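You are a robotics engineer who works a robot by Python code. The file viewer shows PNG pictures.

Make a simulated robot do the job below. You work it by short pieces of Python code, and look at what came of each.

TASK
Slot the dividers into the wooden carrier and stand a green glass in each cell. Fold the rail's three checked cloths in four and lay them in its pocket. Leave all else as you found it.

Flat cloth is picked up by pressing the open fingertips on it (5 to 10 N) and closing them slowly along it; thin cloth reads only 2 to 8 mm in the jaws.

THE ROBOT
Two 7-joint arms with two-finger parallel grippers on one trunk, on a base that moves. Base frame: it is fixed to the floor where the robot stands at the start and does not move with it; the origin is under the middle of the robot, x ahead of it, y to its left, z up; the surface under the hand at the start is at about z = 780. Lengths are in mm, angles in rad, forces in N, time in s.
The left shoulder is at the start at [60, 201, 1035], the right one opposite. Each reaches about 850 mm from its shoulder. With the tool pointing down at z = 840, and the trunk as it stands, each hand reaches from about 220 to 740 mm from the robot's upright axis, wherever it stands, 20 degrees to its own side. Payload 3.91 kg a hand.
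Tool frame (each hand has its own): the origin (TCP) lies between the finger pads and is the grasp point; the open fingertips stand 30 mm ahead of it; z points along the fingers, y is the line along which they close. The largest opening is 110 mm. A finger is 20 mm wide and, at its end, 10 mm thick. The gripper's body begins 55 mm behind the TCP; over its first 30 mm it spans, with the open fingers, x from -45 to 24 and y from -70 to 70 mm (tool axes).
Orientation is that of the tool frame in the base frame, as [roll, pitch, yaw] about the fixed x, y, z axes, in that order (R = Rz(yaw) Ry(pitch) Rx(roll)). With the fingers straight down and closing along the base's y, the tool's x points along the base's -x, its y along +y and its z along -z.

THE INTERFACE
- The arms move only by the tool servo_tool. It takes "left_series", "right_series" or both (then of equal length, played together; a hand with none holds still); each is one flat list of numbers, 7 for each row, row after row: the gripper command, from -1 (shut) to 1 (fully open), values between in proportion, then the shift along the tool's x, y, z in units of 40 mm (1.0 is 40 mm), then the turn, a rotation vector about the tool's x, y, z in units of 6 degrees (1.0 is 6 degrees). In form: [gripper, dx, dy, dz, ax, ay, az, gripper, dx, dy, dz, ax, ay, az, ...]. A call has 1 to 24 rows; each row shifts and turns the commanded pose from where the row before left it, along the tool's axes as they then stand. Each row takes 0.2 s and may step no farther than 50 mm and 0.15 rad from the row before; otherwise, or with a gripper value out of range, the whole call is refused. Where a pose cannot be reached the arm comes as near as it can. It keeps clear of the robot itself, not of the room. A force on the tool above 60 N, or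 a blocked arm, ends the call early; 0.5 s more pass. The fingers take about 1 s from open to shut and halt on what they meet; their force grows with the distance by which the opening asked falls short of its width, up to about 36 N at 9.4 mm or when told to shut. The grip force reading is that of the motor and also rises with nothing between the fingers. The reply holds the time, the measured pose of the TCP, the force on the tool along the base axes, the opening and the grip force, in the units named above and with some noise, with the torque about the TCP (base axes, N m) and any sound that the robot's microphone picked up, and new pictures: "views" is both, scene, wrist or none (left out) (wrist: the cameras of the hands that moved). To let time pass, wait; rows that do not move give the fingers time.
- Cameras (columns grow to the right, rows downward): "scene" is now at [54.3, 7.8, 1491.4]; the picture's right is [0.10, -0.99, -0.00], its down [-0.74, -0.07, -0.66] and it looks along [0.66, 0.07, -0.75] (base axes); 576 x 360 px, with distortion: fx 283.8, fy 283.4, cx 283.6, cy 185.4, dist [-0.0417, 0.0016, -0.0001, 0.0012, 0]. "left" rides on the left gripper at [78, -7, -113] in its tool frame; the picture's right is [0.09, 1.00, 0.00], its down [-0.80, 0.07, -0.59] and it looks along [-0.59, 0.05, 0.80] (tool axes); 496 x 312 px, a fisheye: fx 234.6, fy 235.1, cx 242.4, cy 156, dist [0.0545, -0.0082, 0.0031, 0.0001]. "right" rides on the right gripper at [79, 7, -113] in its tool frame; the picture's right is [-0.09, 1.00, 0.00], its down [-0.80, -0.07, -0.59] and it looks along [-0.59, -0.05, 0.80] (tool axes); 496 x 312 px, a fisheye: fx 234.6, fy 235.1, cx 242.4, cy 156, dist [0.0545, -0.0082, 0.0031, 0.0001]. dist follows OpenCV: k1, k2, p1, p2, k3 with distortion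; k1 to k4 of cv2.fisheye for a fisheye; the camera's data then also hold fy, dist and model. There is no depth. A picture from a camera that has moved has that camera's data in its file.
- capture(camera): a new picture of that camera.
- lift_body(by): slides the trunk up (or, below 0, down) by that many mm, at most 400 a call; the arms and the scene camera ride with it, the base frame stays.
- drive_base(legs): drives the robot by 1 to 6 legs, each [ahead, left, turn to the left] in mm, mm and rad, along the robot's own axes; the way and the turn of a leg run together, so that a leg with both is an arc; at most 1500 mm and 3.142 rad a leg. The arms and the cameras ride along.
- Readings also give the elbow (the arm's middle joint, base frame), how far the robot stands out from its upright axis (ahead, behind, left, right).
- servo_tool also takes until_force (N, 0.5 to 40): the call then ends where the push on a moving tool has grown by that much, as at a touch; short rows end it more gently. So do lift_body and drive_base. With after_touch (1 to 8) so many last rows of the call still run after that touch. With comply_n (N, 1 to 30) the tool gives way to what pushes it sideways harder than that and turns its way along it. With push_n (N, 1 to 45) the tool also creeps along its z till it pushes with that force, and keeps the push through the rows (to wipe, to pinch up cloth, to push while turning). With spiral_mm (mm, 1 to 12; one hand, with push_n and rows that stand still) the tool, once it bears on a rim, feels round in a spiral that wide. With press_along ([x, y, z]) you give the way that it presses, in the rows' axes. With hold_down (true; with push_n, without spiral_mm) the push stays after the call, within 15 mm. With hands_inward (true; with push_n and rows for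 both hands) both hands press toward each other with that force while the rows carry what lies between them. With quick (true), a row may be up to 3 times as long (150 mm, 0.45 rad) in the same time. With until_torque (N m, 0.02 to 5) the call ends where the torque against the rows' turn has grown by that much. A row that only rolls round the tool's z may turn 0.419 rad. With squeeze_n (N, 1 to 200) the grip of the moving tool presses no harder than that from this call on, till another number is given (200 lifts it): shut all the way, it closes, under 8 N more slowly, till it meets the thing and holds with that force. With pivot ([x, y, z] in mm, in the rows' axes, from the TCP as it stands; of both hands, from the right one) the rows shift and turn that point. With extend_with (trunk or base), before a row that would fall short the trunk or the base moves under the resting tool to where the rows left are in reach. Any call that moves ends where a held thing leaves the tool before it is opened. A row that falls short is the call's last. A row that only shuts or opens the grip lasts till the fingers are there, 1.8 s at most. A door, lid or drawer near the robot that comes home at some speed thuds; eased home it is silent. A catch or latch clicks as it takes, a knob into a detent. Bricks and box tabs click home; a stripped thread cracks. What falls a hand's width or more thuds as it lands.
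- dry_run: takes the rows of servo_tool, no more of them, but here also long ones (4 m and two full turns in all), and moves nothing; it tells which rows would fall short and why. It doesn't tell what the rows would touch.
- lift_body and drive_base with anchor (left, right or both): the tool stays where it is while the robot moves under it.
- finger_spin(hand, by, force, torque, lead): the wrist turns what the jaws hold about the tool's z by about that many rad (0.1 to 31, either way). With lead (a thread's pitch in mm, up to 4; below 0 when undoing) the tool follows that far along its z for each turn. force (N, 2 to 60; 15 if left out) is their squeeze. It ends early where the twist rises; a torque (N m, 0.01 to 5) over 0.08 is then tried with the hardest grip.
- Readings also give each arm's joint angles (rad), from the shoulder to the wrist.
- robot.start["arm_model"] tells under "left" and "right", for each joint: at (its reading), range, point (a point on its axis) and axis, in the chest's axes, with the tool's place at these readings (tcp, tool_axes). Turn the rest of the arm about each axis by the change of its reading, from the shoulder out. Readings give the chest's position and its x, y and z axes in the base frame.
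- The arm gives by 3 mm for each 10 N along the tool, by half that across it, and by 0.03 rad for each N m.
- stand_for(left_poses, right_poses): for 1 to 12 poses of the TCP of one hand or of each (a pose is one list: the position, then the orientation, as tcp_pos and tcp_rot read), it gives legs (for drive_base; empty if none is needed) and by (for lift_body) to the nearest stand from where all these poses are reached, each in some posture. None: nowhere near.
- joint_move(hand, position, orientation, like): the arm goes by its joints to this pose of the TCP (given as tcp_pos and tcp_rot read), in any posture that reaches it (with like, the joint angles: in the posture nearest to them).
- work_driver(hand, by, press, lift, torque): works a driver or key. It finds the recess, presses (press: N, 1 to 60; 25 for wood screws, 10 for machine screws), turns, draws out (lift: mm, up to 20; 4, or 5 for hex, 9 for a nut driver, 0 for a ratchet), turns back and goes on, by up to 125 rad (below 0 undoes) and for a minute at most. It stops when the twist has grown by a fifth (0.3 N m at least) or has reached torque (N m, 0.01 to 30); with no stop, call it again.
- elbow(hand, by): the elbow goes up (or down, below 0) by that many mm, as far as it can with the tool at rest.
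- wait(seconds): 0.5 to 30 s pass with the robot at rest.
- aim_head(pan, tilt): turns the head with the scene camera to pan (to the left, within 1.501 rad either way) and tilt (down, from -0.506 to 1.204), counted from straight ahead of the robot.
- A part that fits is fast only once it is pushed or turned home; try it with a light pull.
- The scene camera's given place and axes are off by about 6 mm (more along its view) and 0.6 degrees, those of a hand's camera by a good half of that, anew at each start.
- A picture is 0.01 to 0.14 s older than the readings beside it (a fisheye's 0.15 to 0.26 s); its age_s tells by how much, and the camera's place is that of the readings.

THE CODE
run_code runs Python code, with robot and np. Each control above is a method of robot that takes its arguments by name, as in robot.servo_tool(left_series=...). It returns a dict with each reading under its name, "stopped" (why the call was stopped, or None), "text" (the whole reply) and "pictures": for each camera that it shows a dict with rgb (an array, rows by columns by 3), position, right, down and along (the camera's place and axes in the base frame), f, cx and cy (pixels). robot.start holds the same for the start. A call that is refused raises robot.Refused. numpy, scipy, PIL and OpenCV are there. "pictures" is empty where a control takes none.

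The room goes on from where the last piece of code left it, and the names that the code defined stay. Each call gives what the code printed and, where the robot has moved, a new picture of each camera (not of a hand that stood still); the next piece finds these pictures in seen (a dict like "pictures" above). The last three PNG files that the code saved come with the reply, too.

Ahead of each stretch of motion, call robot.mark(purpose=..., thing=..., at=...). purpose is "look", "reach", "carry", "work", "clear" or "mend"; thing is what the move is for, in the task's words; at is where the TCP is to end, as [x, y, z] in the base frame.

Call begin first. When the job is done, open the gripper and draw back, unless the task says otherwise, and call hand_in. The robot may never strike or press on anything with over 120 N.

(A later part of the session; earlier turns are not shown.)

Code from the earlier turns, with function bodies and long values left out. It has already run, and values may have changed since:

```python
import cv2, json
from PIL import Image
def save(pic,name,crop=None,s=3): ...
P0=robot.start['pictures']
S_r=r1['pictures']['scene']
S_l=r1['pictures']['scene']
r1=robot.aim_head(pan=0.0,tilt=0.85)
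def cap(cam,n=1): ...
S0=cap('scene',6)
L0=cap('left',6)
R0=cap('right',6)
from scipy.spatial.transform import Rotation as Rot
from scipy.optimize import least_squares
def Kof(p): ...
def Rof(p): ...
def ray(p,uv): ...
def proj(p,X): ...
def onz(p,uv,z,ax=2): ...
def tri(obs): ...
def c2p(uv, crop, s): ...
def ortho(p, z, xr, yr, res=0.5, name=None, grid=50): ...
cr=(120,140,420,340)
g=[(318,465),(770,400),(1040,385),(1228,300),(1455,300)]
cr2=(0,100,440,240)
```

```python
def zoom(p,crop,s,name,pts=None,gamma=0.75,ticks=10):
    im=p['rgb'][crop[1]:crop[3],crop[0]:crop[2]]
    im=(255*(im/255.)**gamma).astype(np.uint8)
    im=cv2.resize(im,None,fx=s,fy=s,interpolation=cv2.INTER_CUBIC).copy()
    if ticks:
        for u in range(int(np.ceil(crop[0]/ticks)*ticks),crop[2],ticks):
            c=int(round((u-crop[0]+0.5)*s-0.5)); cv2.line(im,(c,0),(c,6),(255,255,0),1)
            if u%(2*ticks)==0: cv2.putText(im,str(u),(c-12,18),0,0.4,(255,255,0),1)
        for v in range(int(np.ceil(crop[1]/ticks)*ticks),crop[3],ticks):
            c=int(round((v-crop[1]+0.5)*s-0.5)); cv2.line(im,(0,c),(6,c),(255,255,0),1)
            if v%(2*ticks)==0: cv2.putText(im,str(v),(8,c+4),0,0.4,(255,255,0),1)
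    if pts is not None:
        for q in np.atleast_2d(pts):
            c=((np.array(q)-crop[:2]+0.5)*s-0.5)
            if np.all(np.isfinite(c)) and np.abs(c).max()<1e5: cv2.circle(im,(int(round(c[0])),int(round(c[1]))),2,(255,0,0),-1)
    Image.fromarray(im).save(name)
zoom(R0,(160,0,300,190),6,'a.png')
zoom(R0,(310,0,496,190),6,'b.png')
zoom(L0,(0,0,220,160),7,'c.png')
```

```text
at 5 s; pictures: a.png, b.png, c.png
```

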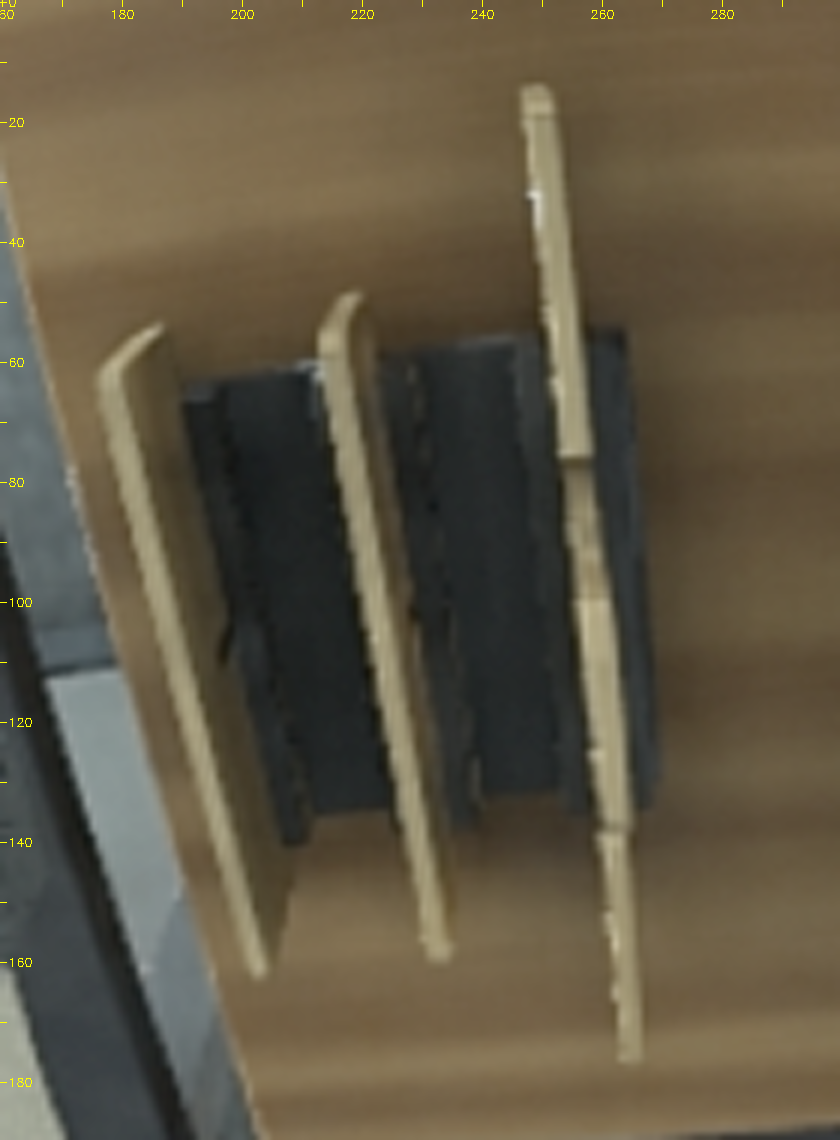

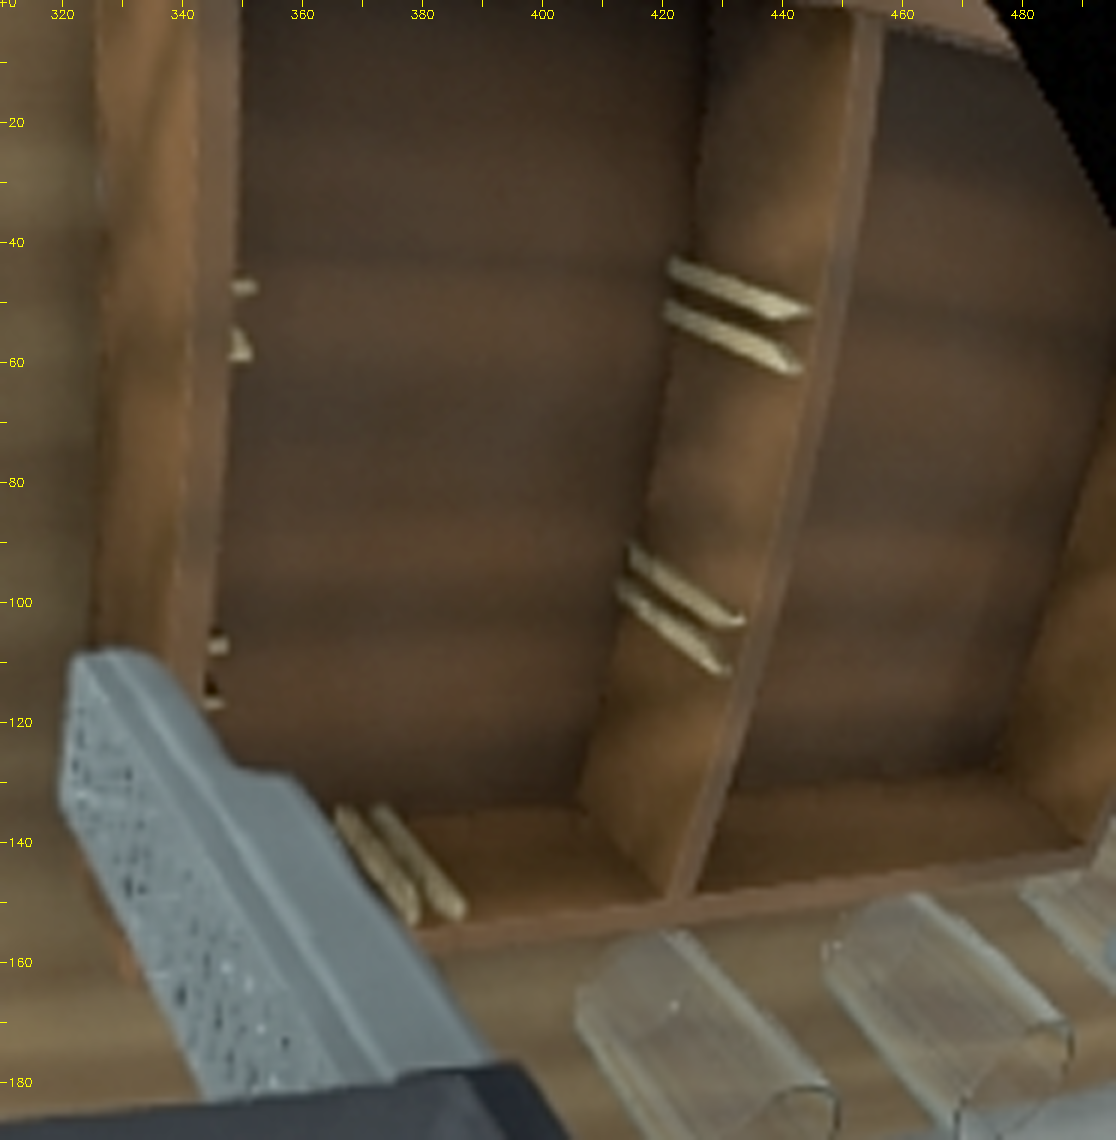

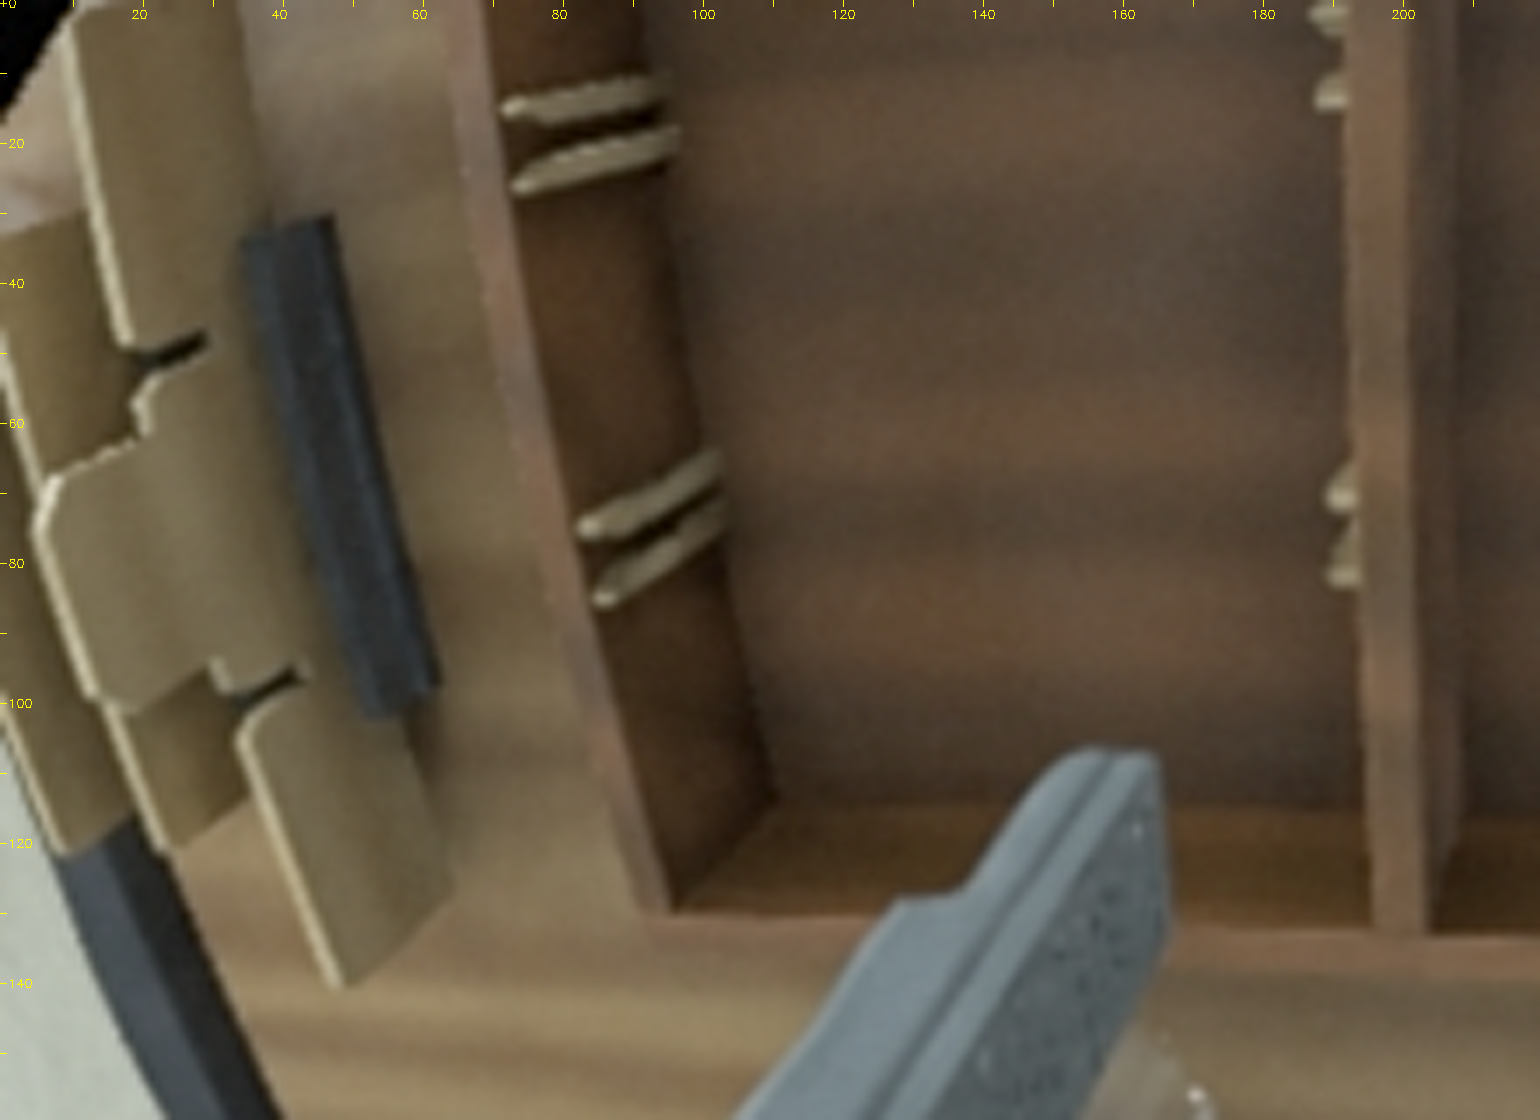

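```python
Ra=lambda q:c2p(q,(160,0),6); Rb=lambda q:c2p(q,(310,0),6); Lc=lambda q:c2p(q,(0,0),7)
pairs={'gR1':(Rb((245,286)),Lc((512,107))),'gR2':(Rb((240,355)),Lc((522,185))),'gR3':(Rb((218,645)),Lc((588,527))),'gR4':(Rb((213,703)),Lc((603,598))),
'gM1':(Rb((803,310)),Lc((1328,14))),'gM2':(Rb((795,370)),Lc((1330,98))),'gM3':(Rb((738,621)),Lc((1342,497))),'gM4':(Rb((722,670)),Lc((1343,575))),
'cmid_g':(Rb((667,899)),Lc((1372,930))),'cmid_c':(Rb((695,892)),Lc((1427,933))),
'Lfar':(Ra((630,1060)),Lc((338,985))),'tabn':(Ra((593,600)),Lc((42,520))),'tabf':(Ra((615,830)),Lc((95,692))),'slotn':(Ra((577,455)),Lc((127,343))),
's1far':(Ra((438,958)),Lc((163,852))),'s2far':(Ra((258,975)),Lc((62,853)))}
for k,(a,b) in pairs.items(): print(k,*tri([(R0,a),(L0,b)]))
ortho(R0,835,(230,620),(-340,120),res=0.35,name='a.png',grid=20)
ortho(L0,835,(290,620),(-150,320),res=0.35,name='b.png',grid=20)
```

```text
gR1 [356.8 -93.7 836.4] [1.27, 1.23]
gR2 [371.2 -93.6 836.4] [1.28, 1.25]
gR3 [437.7 -91.1 835.9] [1.14, 1.14]
gR4 [452.2 -90.5 836.4] [1.09, 1.1]
gM1 [351.8  57.7 835.9] [1.18, 1.53]
gM2 [365.8  58.5 836.6] [1.56, 2.02]
gM3 [432.8  61.  835.7] [1.2, 1.53]
gM4 [447.2  61.  835.1] [1.14, 1.45]
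cmid_g [517.9  65.9 838.4] [1.01, 1.25]
cmid_c [517.4  76.9 838. ] [0.65, 0.81]
Lfar [ 550.9 -206.2  833.6] [0.91, 0.83]
tabn [ 412.2 -211.   867.2] [2.7, 2.17]
tabf [ 454.6 -208.9  871.4] [1.94, 1.61]
slotn [ 388.9 -210.7  834.9] [1.14, 0.94]
s1far [ 512.8 -252.6  834.5] [0.67, 0.57]
s2far [ 514.8 -298.9  833. ] [0.88, 0.73]
at 5 s; pictures: a.png, b.png
```

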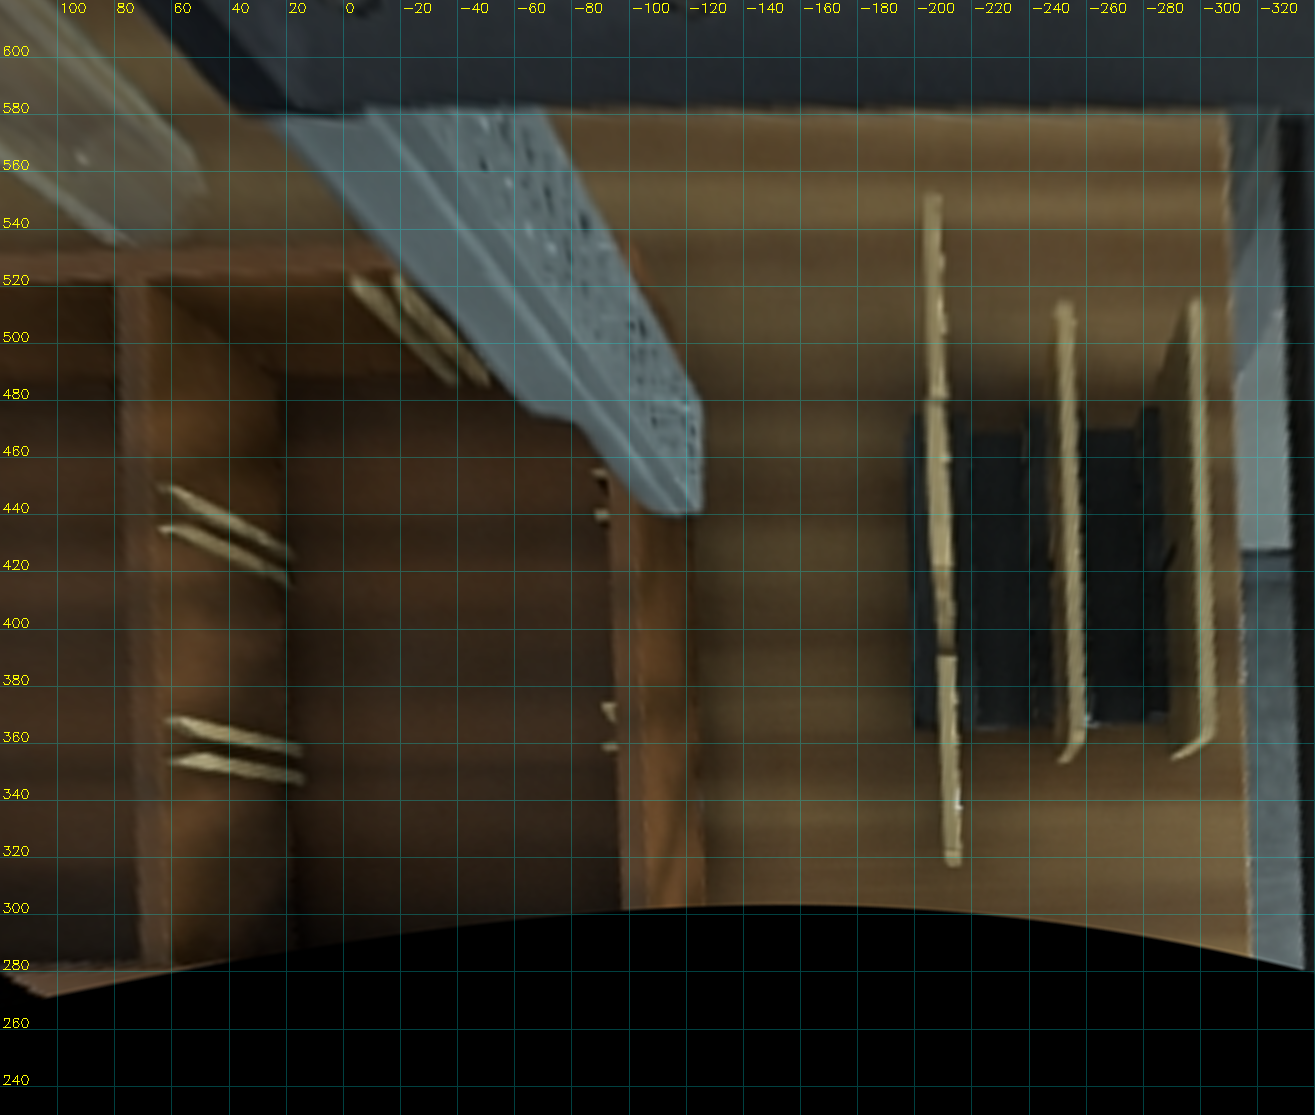

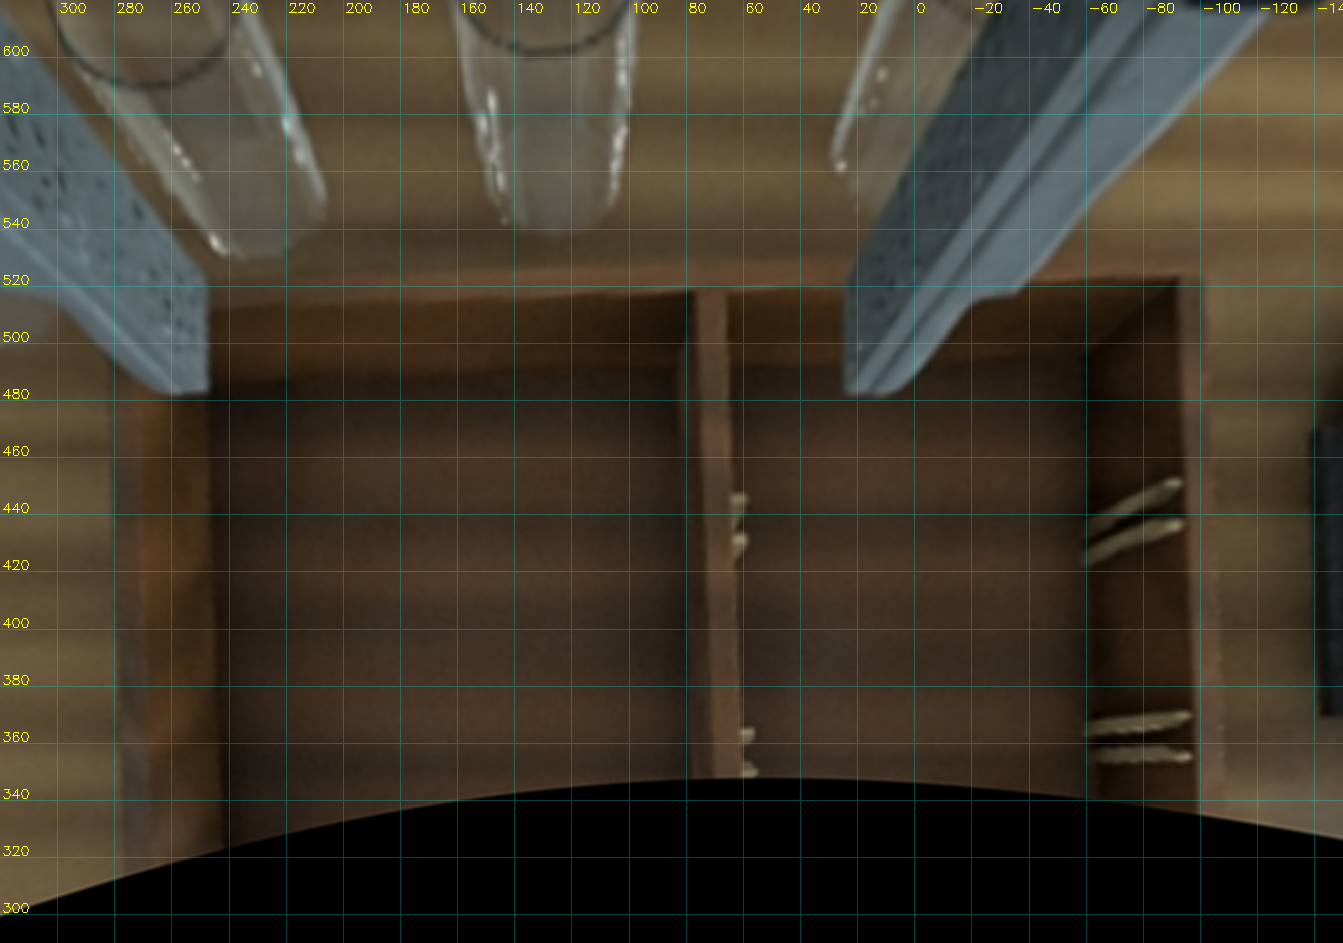

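```python
zoom(S0,(0,0,240,130),7,'a.png',gamma=0.9)
zoom(S0,(220,0,460,130),7,'b.png',gamma=0.9)
zoom(S0,(160,150,430,330),6,'c.png',gamma=0.7)
print(S0['position'],S_r['position'],S_l['position'])
print('L0 wall edge',onz(L0,[(410,203),(464,200),(45,185)],780))
print('R0 wall edge',onz(R0,[(410,199),(490,181)],780))
```

```text
[  54.4   -0.3 1491. ] [  30.2  -73.5 1512.8] [  32.6   75.8 1527.3]
L0 wall edge [[ 703.2  573.3  780. ]
 [ 697.9  810.7  780. ]
 [ 725.3 -347.6  780. ]]
R0 wall edge [[719.2 162.8 780. ]
 [709.3 491.9 780. ]]
at 5 s; pictures: a.png, b.png, c.png
```

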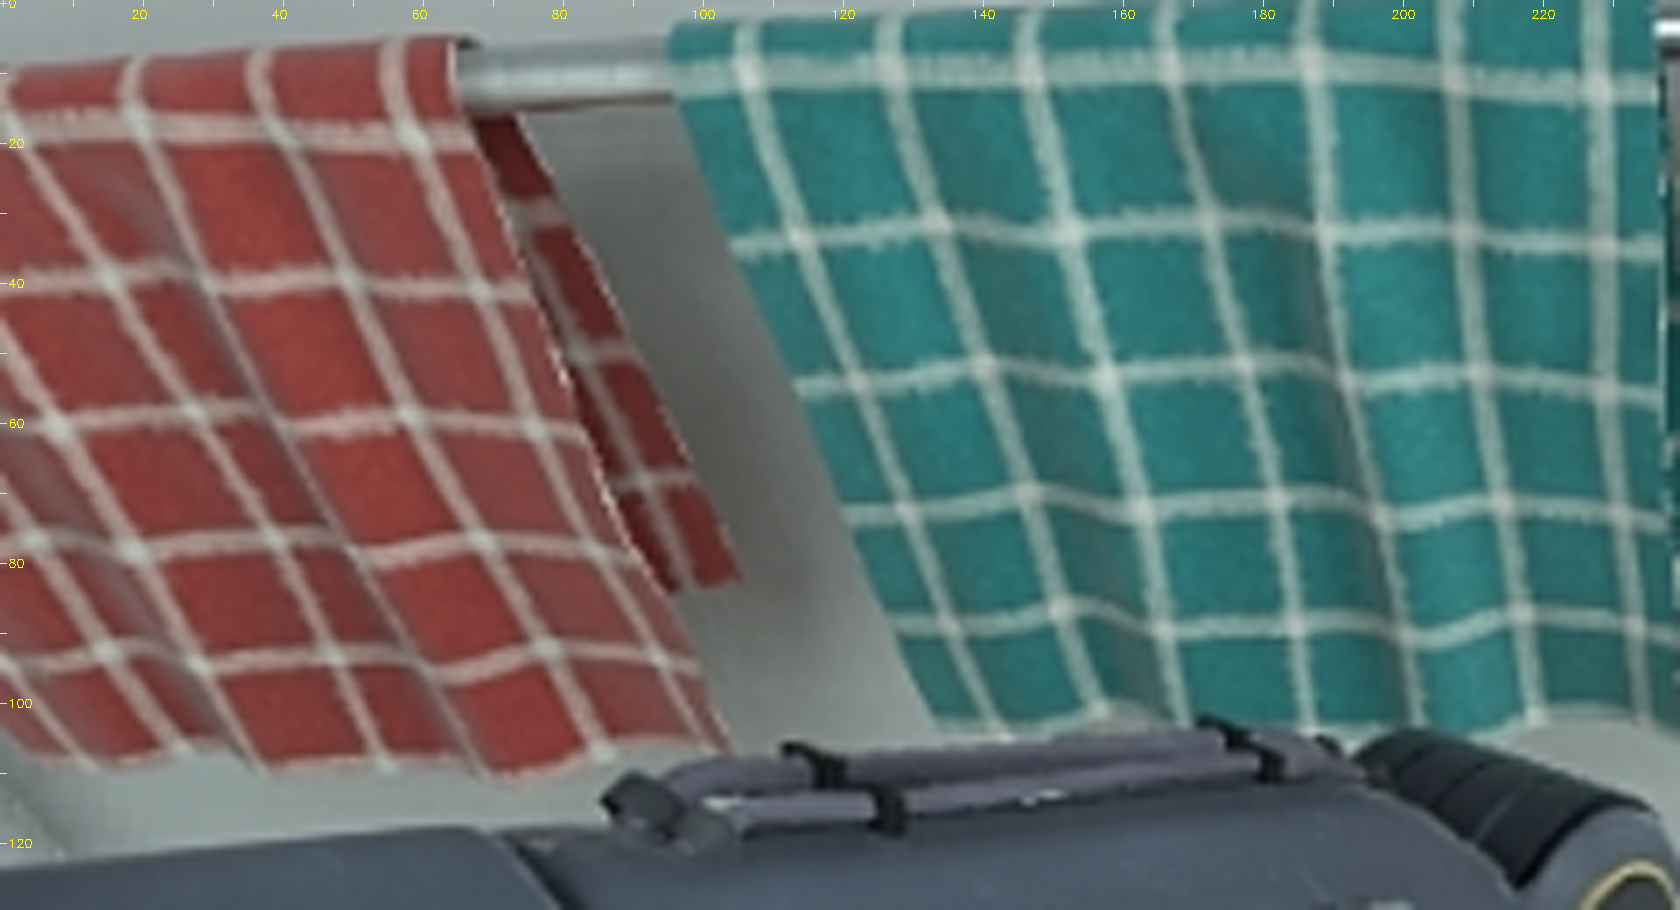

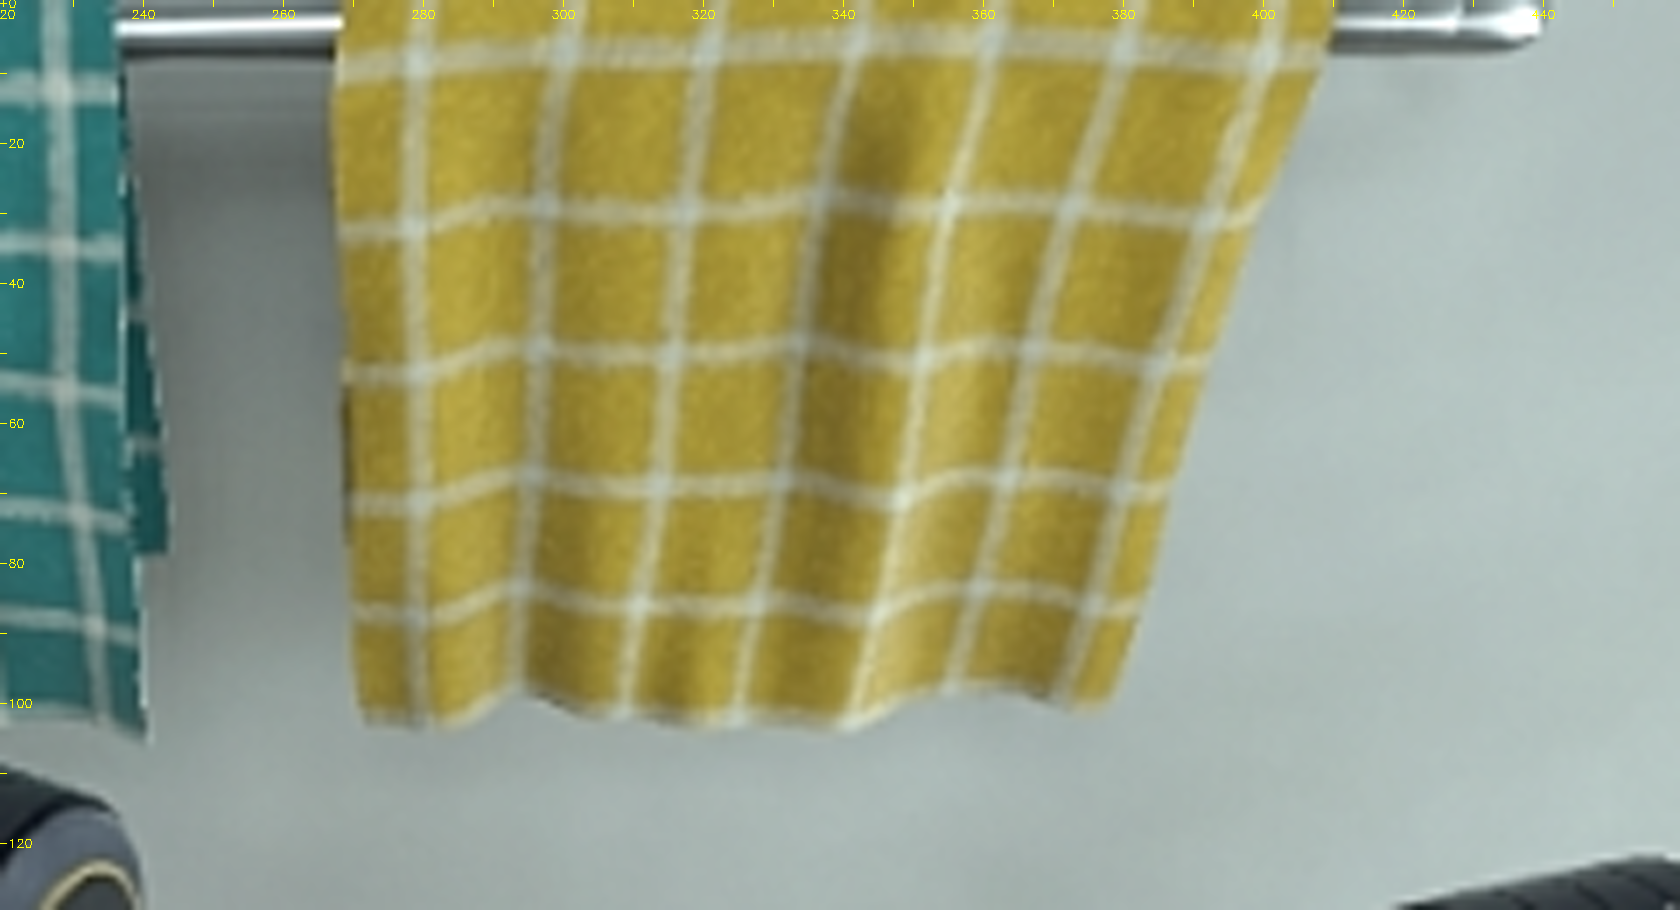

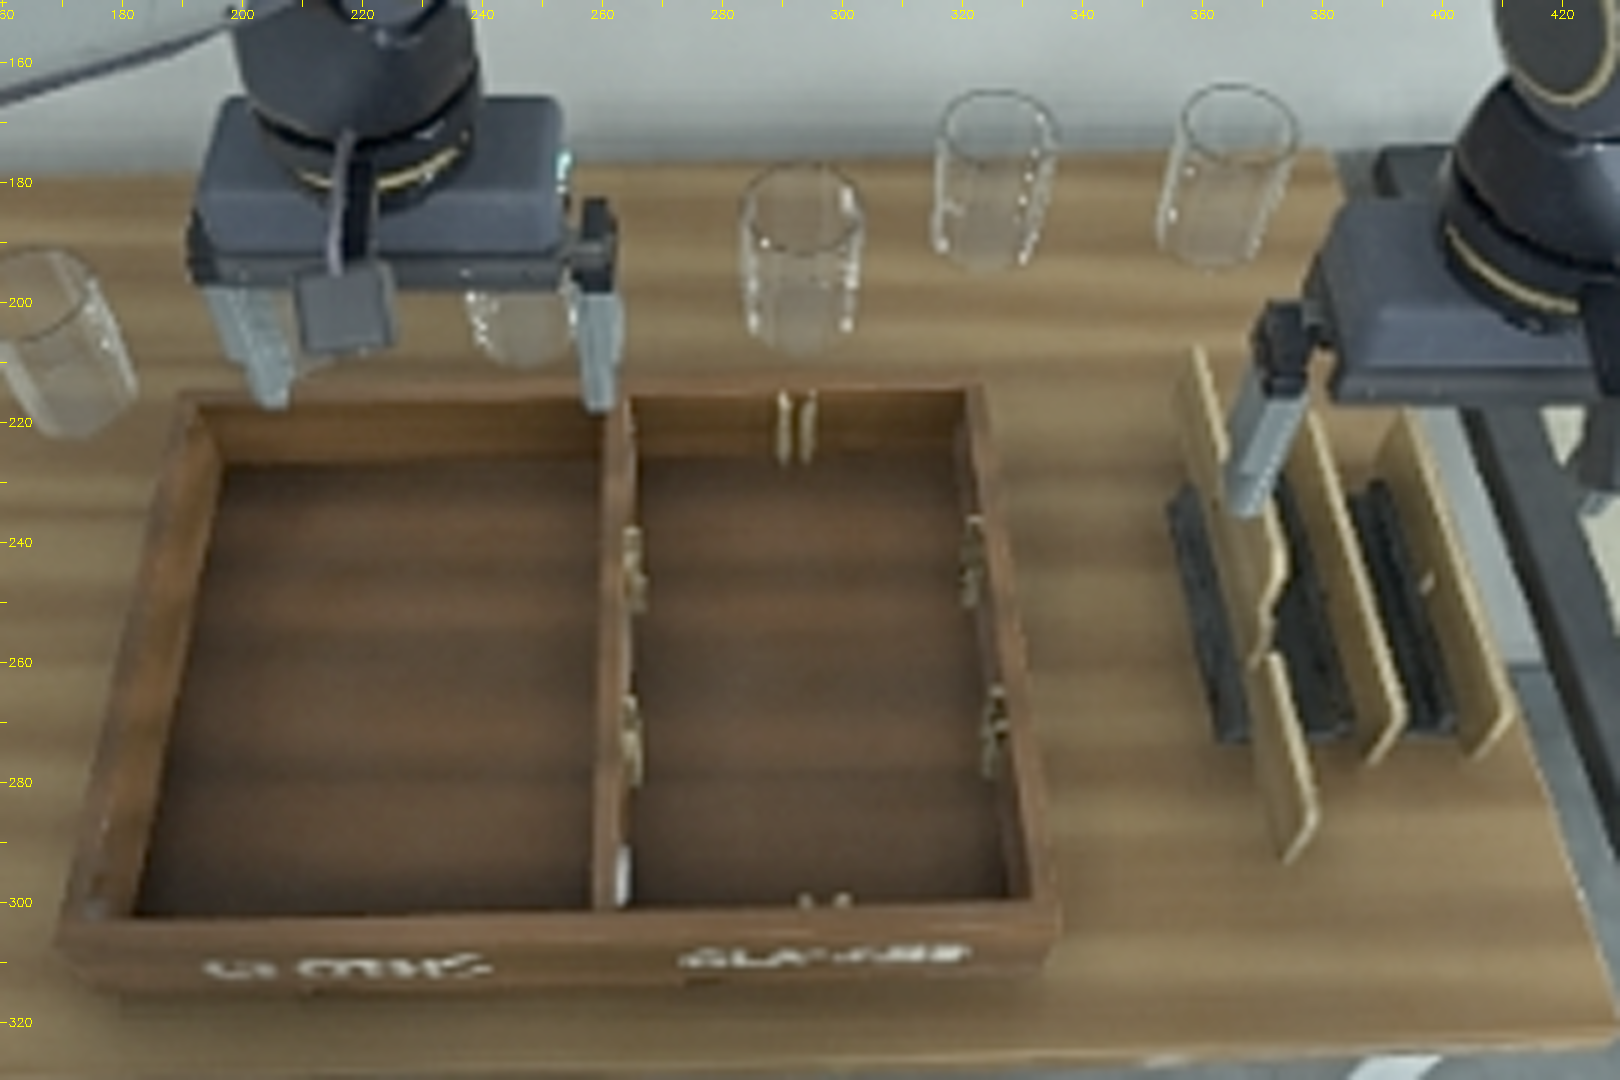

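```python
Sc=lambda q:c2p(q,(160,150),6)
zoom(R0,(120,95,200,175),10,'a.png'); zoom(R0,(300,95,380,175),10,'b.png')
def pose(r,h): return np.array(r[h+'_tcp_pos'],float),Rot.from_euler('xyz',r[h+'_tcp_rot']).as_matrix()
st=r1
pR,RR=pose(st,'right'); pL,RL=pose(st,'left')
tipsT=np.array([[10,55,30],[-10,55,30],[10,-55,30],[-10,-55,30]],float)
print('R tips',proj(R0,pR+tipsT@RR.T)); print('L tips',proj(L0,pL+tipsT@RL.T))
print('S tips L',proj(S0,pL+tipsT@RL.T)); print('S tips R',proj(S0,pR+tipsT@RR.T))
zoom(R0,(120,95,380,175),6,'a.png',pts=proj(R0,pR+tipsT@RR.T))
zoom(L0,(120,95,380,175),6,'b.png',pts=proj(L0,pL+tipsT@RL.T))
P3={k:tri([(R0,a),(L0,b)])[0] for k,(a,b) in pairs.items()}
zoom(S0,(160,150,430,330),6,'c.png',gamma=0.7,pts=proj(S0,np.r_[np.array(list(P3.values())),pL+tipsT@RL.T,pR+tipsT@RR.T]))
```

```text
R tips [[321.  107.5]
 [318.6 132.6]
 [162.8 120.1]
 [169.8 143.6]]
L tips [[321.2 120.1]
 [314.2 143.7]
 [162.9 107.7]
 [165.4 132.8]]
S tips L [[204.6 216.6]
 [206.2 209.4]
 [253.6 216.8]
 [254.2 209.6]]
S tips R [[364.5 233.7]
 [362.9 225.8]
 [415.6 233.6]
 [412.8 225.8]]
at 5 s; pictures: a.png, b.png, c.png
```

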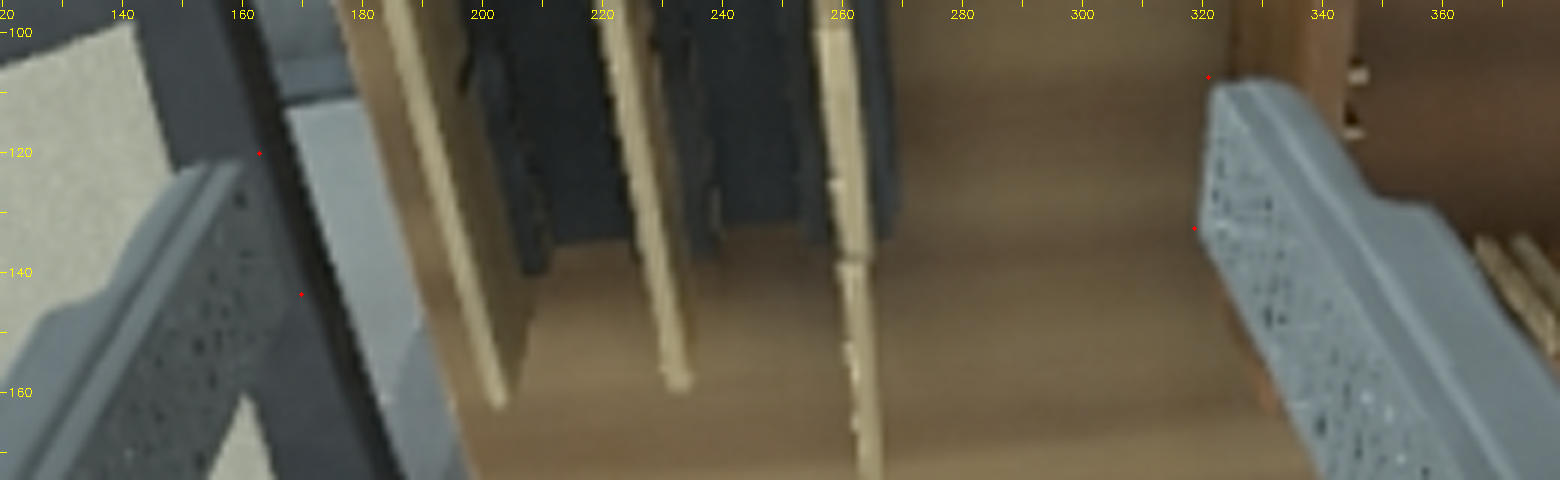

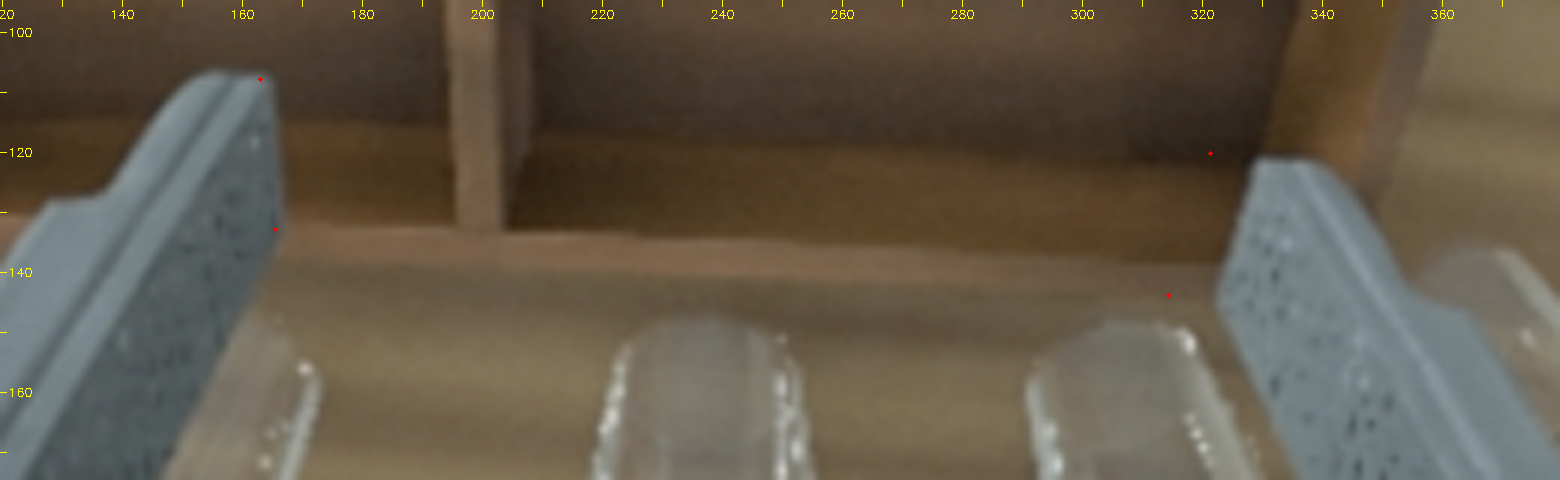

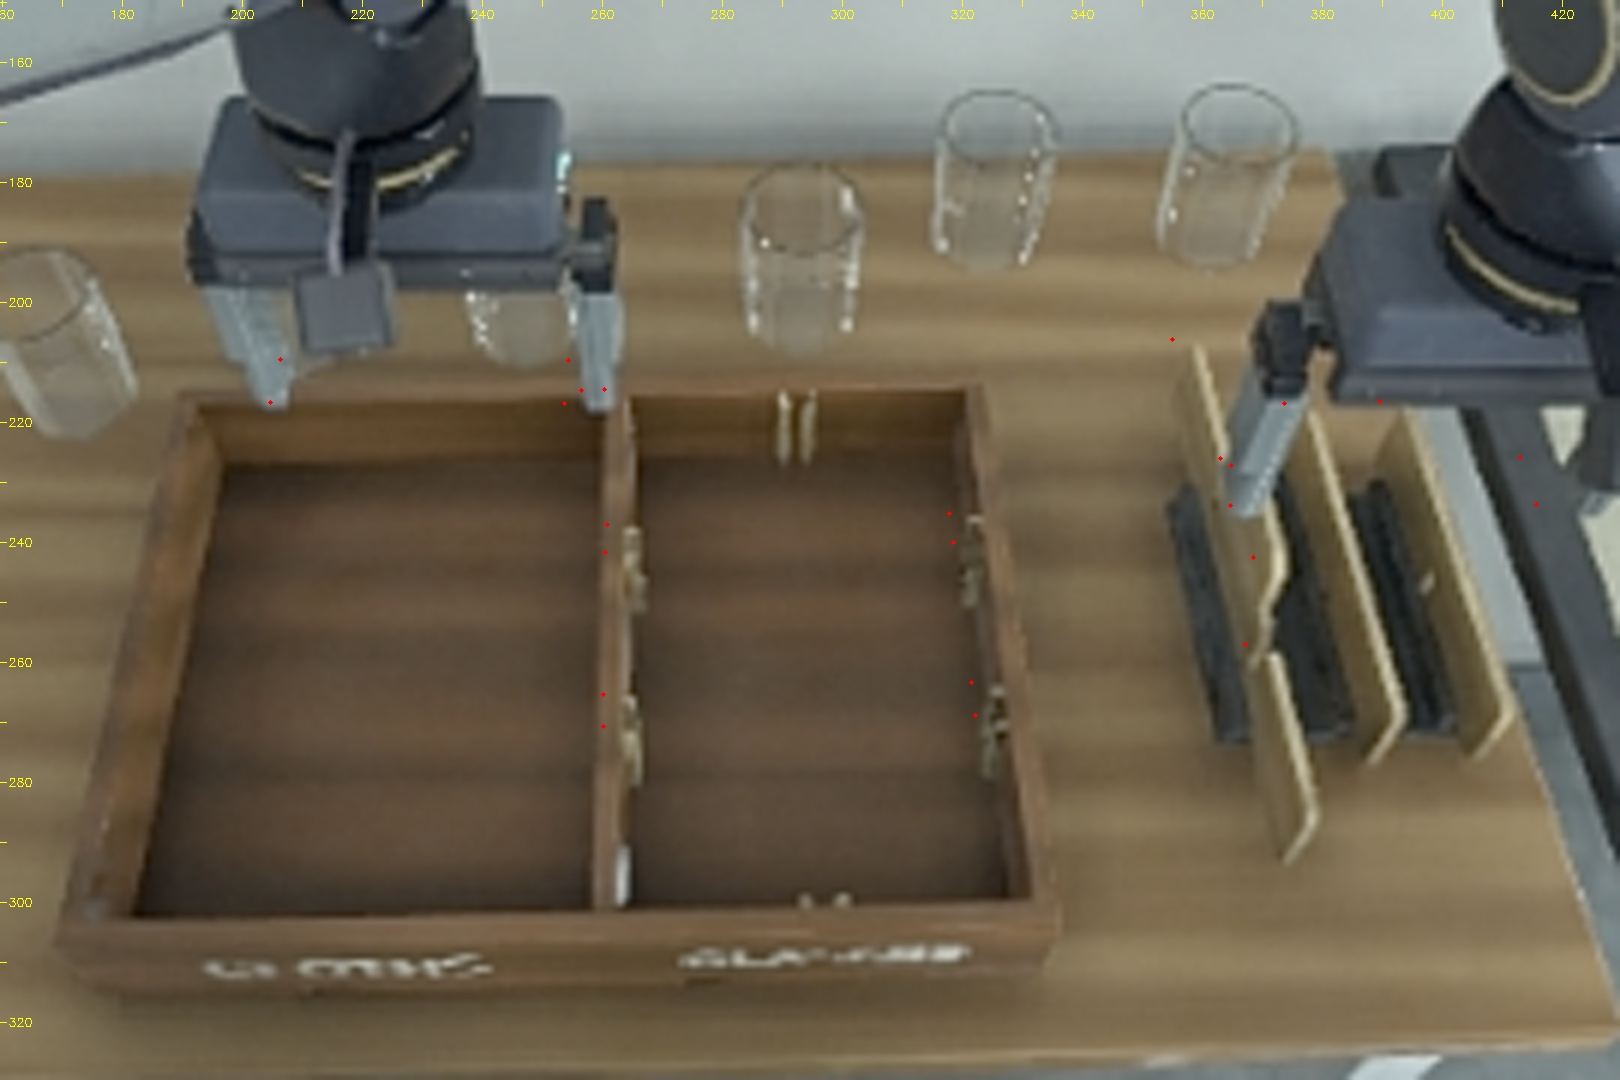

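```python
CORR={'scene':np.zeros(6),'left':np.zeros(6),'right':np.zeros(6)}
def fix(p,cam,c=None):
    c=CORR[cam] if c is None else c
    R=Rof(p); q=dict(p); R2=R@Rot.from_rotvec(c[3:]/1000).as_matrix()
    q['position']=p['position']+R@c[:3]; q['right'],q['down'],q['along']=R2.T; return q
OBS=[]  # (cam,pic,name,uv,sigma)
KNOWN=[] # (cam,pic,tcp,R,sign_y,sign_x,half,uv)
for k,(a,b) in pairs.items():
    s=2.0 if k.startswith('tab') else 0.5
    OBS+=[('right',R0,k,a,s),('left',L0,k,b,s)]
for k,q in {'gR1':(995,720),'gR2':(993,690),'gR3':(975,548),'gR4':(973,520),'gM1':(630,732),'gM2':(630,700),'gM3':(632,560),'gM4':(632,532),'cmid_g':(627,398),'Lfar':(1198,348),'slotn':(1273,657)}.items():
    OBS.append(('scene',S0,k,Sc(q),0.7))
OBS+=[('scene',S0,'gB1',Sc((784,397)),0.5),('scene',S0,'gB2',Sc((811,396)),0.5),('right',R0,'gB1',Rb((458,915)),0.5),('right',R0,'gB2',Rb((413,921)),0.5)]
OBS+=[('scene',S0,'cR',Sc((966,391)),0.5),('left',L0,'cR',Lc((672,912)),0.5)]
KNOWN+=[('right',R0,pR,RR,1,1,55,(321.7,108.7)),('right',R0,pR,RR,1,-1,55,(319.5,133)),('right',R0,pR,RR,-1,1,55,(160,121.3)),
('left',L0,pL,RL,-1,1,55,(164.7,107.3)),('left',L0,pL,RL,-1,-1,55,(167,133)),('left',L0,pL,RL,1,1,55,(329,120.8)),('left',L0,pL,RL,1,-1,55,(322.2,144.5)),
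('scene',S0,pL,RL,1,1,55,Sc((287,408))),('scene',S0,pL,RL,-1,1,55,Sc((588,410))),('scene',S0,pR,RR,1,1,55,Sc((1256,515)))]
def bundle(verbose=True):
    global PT
    names=sorted({o[2] for o in OBS}); names=[n for n in names if sum(o[2]==n for o in OBS)>1]
    X0=[tri([(fix(o[1],o[0]),o[3]) for o in OBS if o[2]==n])[0] for n in names]
    cams=['scene','left','right']
    def res(x):
        C={c:x[6*i:6*i+6] for i,c in enumerate(cams)}; dh=x[18]; X=x[19:].reshape(-1,3); r=[]; cache={}
        def F(c,p):
            if id(p) not in cache: cache[id(p)]=fix(p,c,C[c])
            return cache[id(p)]
        for c,p,n,uv,s in OBS:
            if n in names: r+=list((proj(F(c,p),X[names.index(n)])-uv)/s)
        for c,p,t,R,sy,sx,h,uv in KNOWN:
            r+=list((proj(F(c,p),t+R@np.array([10*sx,sy*(h+dh),30]))-np.array(uv))/0.7)
        for c in cams:
            k=1.8 if c=='scene' else 1
            r+=list(C[c][:3]/(2.5*k))+list(C[c][3:]/(4*k))
        r.append(dh/2)
        return np.array(r)
    x0=np.r_[CORR['scene'],CORR['left'],CORR['right'],0,np.ravel(X0)]
    s=least_squares(res,x0,loss='soft_l1')
    for i,c in enumerate(cams): CORR[c]=s.x[6*i:6*i+6]
    PT={n:s.x[19+3*i:22+3*i] for i,n in enumerate(names)}
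    if verbose:
        print(CORR,'dh',s.x[18],'rms',np.sqrt(np.mean(s.fun**2)),'max',np.abs(s.fun).max())
        for n in names: print(n,PT[n])
bundle()
Sf=fix(S0,'scene'); Lf=fix(L0,'left'); Rf=fix(R0,'right')
print('table',onz(Sf,[(60,179),(381,175),(430,322),(120,332)],780))
print('table corner tri',tri([(Sf,(381,175)),(Lf,(45,185))]))
print('front guides',onz(Sf,[Sc((807,899)),Sc((843,898))],836))
print('carrier inner corners',onz(Sf,[Sc((135,917)),Sc((1030,900)),Sc((966,391)),Sc((192,404)),Sc((593,908))],838))
```

```text
{'scene': array([-2.6, -0.5,  3.5,  2.9, -9.3, -1.8]), 'left': array([-3.2, -0.8,  2.4, -1.9, -2.3, -1.1]), 'right': array([ 0.7, -0.1, -0.2,  3.9,  0.8, -1.8])} dh 1.4665905519607962 rms 0.4182878672215778 max 2.168907646470153
Lfar [ 548.7 -205.4  835.7]
cR [522.5 -93.5 836.7]
cmid_c [514.2  74.1 841.5]
cmid_g [514.7  63.4 841.7]
gB1 [515.7  -8.2 840.6]
gB2 [517.8 -20.9 838.7]
gM1 [351.6  55.3 838.8]
gM2 [365.2  56.  839.5]
gM3 [431.1  58.5 838.9]
gM4 [445.3  58.6 838.3]
gR1 [356.7 -94.  838.6]
gR2 [370.9 -93.8 838.4]
gR3 [436.6 -91.2 838.2]
gR4 [450.9 -90.7 838.7]
s1far [ 511.2 -251.5  836.2]
s2far [ 513.4 -297.4  834.6]
slotn [ 388.6 -210.2  836.4]
tabf [ 454.  -208.1  872.7]
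tabn [ 409.9 -210.1  868.2]
table [[ 709.3  800.9  780. ]
 [ 730.8 -323.   780. ]
 [ 252.1 -337.1  780. ]
 [ 223.   391.1  780. ]]
table corner tri (array([ 694.1, -307.2,  813.1]), [1.15, 1.67])
front guides [[286.4 -15.4 836. ]
 [286.8 -29.1 836. ]]
carrier inner corners [[275.6 238.7 838. ]
 [285.6 -99.6 838. ]
 [521.3 -93.2 838. ]
 [511.9 268.5 838. ]
 [281.6  65.4 838. ]]
at 5 s; pictures: none, as the robot has not moved
```

```python
Srf=fix(S_r,'scene'); Slf=fix(S_l,'scene'); Sst=fix(P0['scene'],'scene')
YAW=0.031
Us=np.array([np.cos(YAW),np.sin(YAW),0]); Vs=np.array([-np.sin(YAW),np.cos(YAW),0])
def onu(p,uv,u):
    d=np.atleast_2d(ray(p,uv)); t=(u-p['position']@Us)/(d@Us); return (p['position']+d*t[:,None]).squeeze()
q3=lambda q:c2p(q,(0,0),3); A7=lambda q:c2p(q,(0,0),7); B7=lambda q:c2p(q,(220,0),7)
print('yellow BR',tri([(Srf,q3((326,620))),(Sf,B7((1108,712))),(Sst,q3((1228,323)))]))
print('rail/yellow R',tri([(Srf,q3((240,360))),(Sf,B7((1330,52))),(Sst,q3((1350,44)))]))
print('red BR',tri([(Slf,q3((1143,662))),(Sf,A7((733,755)))]))
print('red backBR',tri([(Slf,q3((1185,603))),(Sf,A7((741,580))),(Sst,q3((422,228)))]))
print('teal BL',tri([(Slf,q3((1220,682))),(Sf,A7((935,728)))]))
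print('teal BR',tri([(Slf,q3((1571,867))),(Sf,B7((148,742))),(Sst,q3((807,315)))]))
print('rail red R',tri([(Slf,q3((1203,448))),(Sf,A7((462,112)))]))
print('rail teal L',tri([(Slf,q3((1272,466))),(Sf,A7((672,95)))]))
for u in (725,740):
    print('flange',u,onu(Srf,q3((270,298)),u),onu(Slf,q3((973,353)),u))
print('corner',onz(Lf,(464,200),780), onu(Slf,q3((935,400)),730))
```

```text
yellow BR (array([ 607.5, -198.1, 1147.1]), [0.3, 0.77, 1.05])
rail/yellow R (array([ 619.9, -214.5, 1329.1]), [0.03, 0.21, 0.2])
red BR (array([ 572.6,  394.4, 1153.9]), [0.56, 0.63])
red backBR (array([ 613. ,  391.8, 1192.5]), [0.86, 0.51, 0.55])
teal BL (array([ 602.3,  344.1, 1146.4]), [0.47, 0.5])
teal BR (array([ 601.9,  104.6, 1138.5]), [0.12, 0.43, 0.5])
rail red R (array([ 578.1,  380.4, 1335.7]), [0.19, 0.24])
rail teal L (array([ 596.1,  337.2, 1331.2]), [0.26, 0.32])
flange 725 [ 733.9 -275.4 1329.9] [ 702.7  731.1 1326.6]
flange 740 [ 749.  -279.7 1326. ] [ 717.2  745.2 1322.3]
corner [696.6 799.7 780. ] [ 705.8  791.2 1261.1]
at 5 s; pictures: none, as the robot has not moved
```

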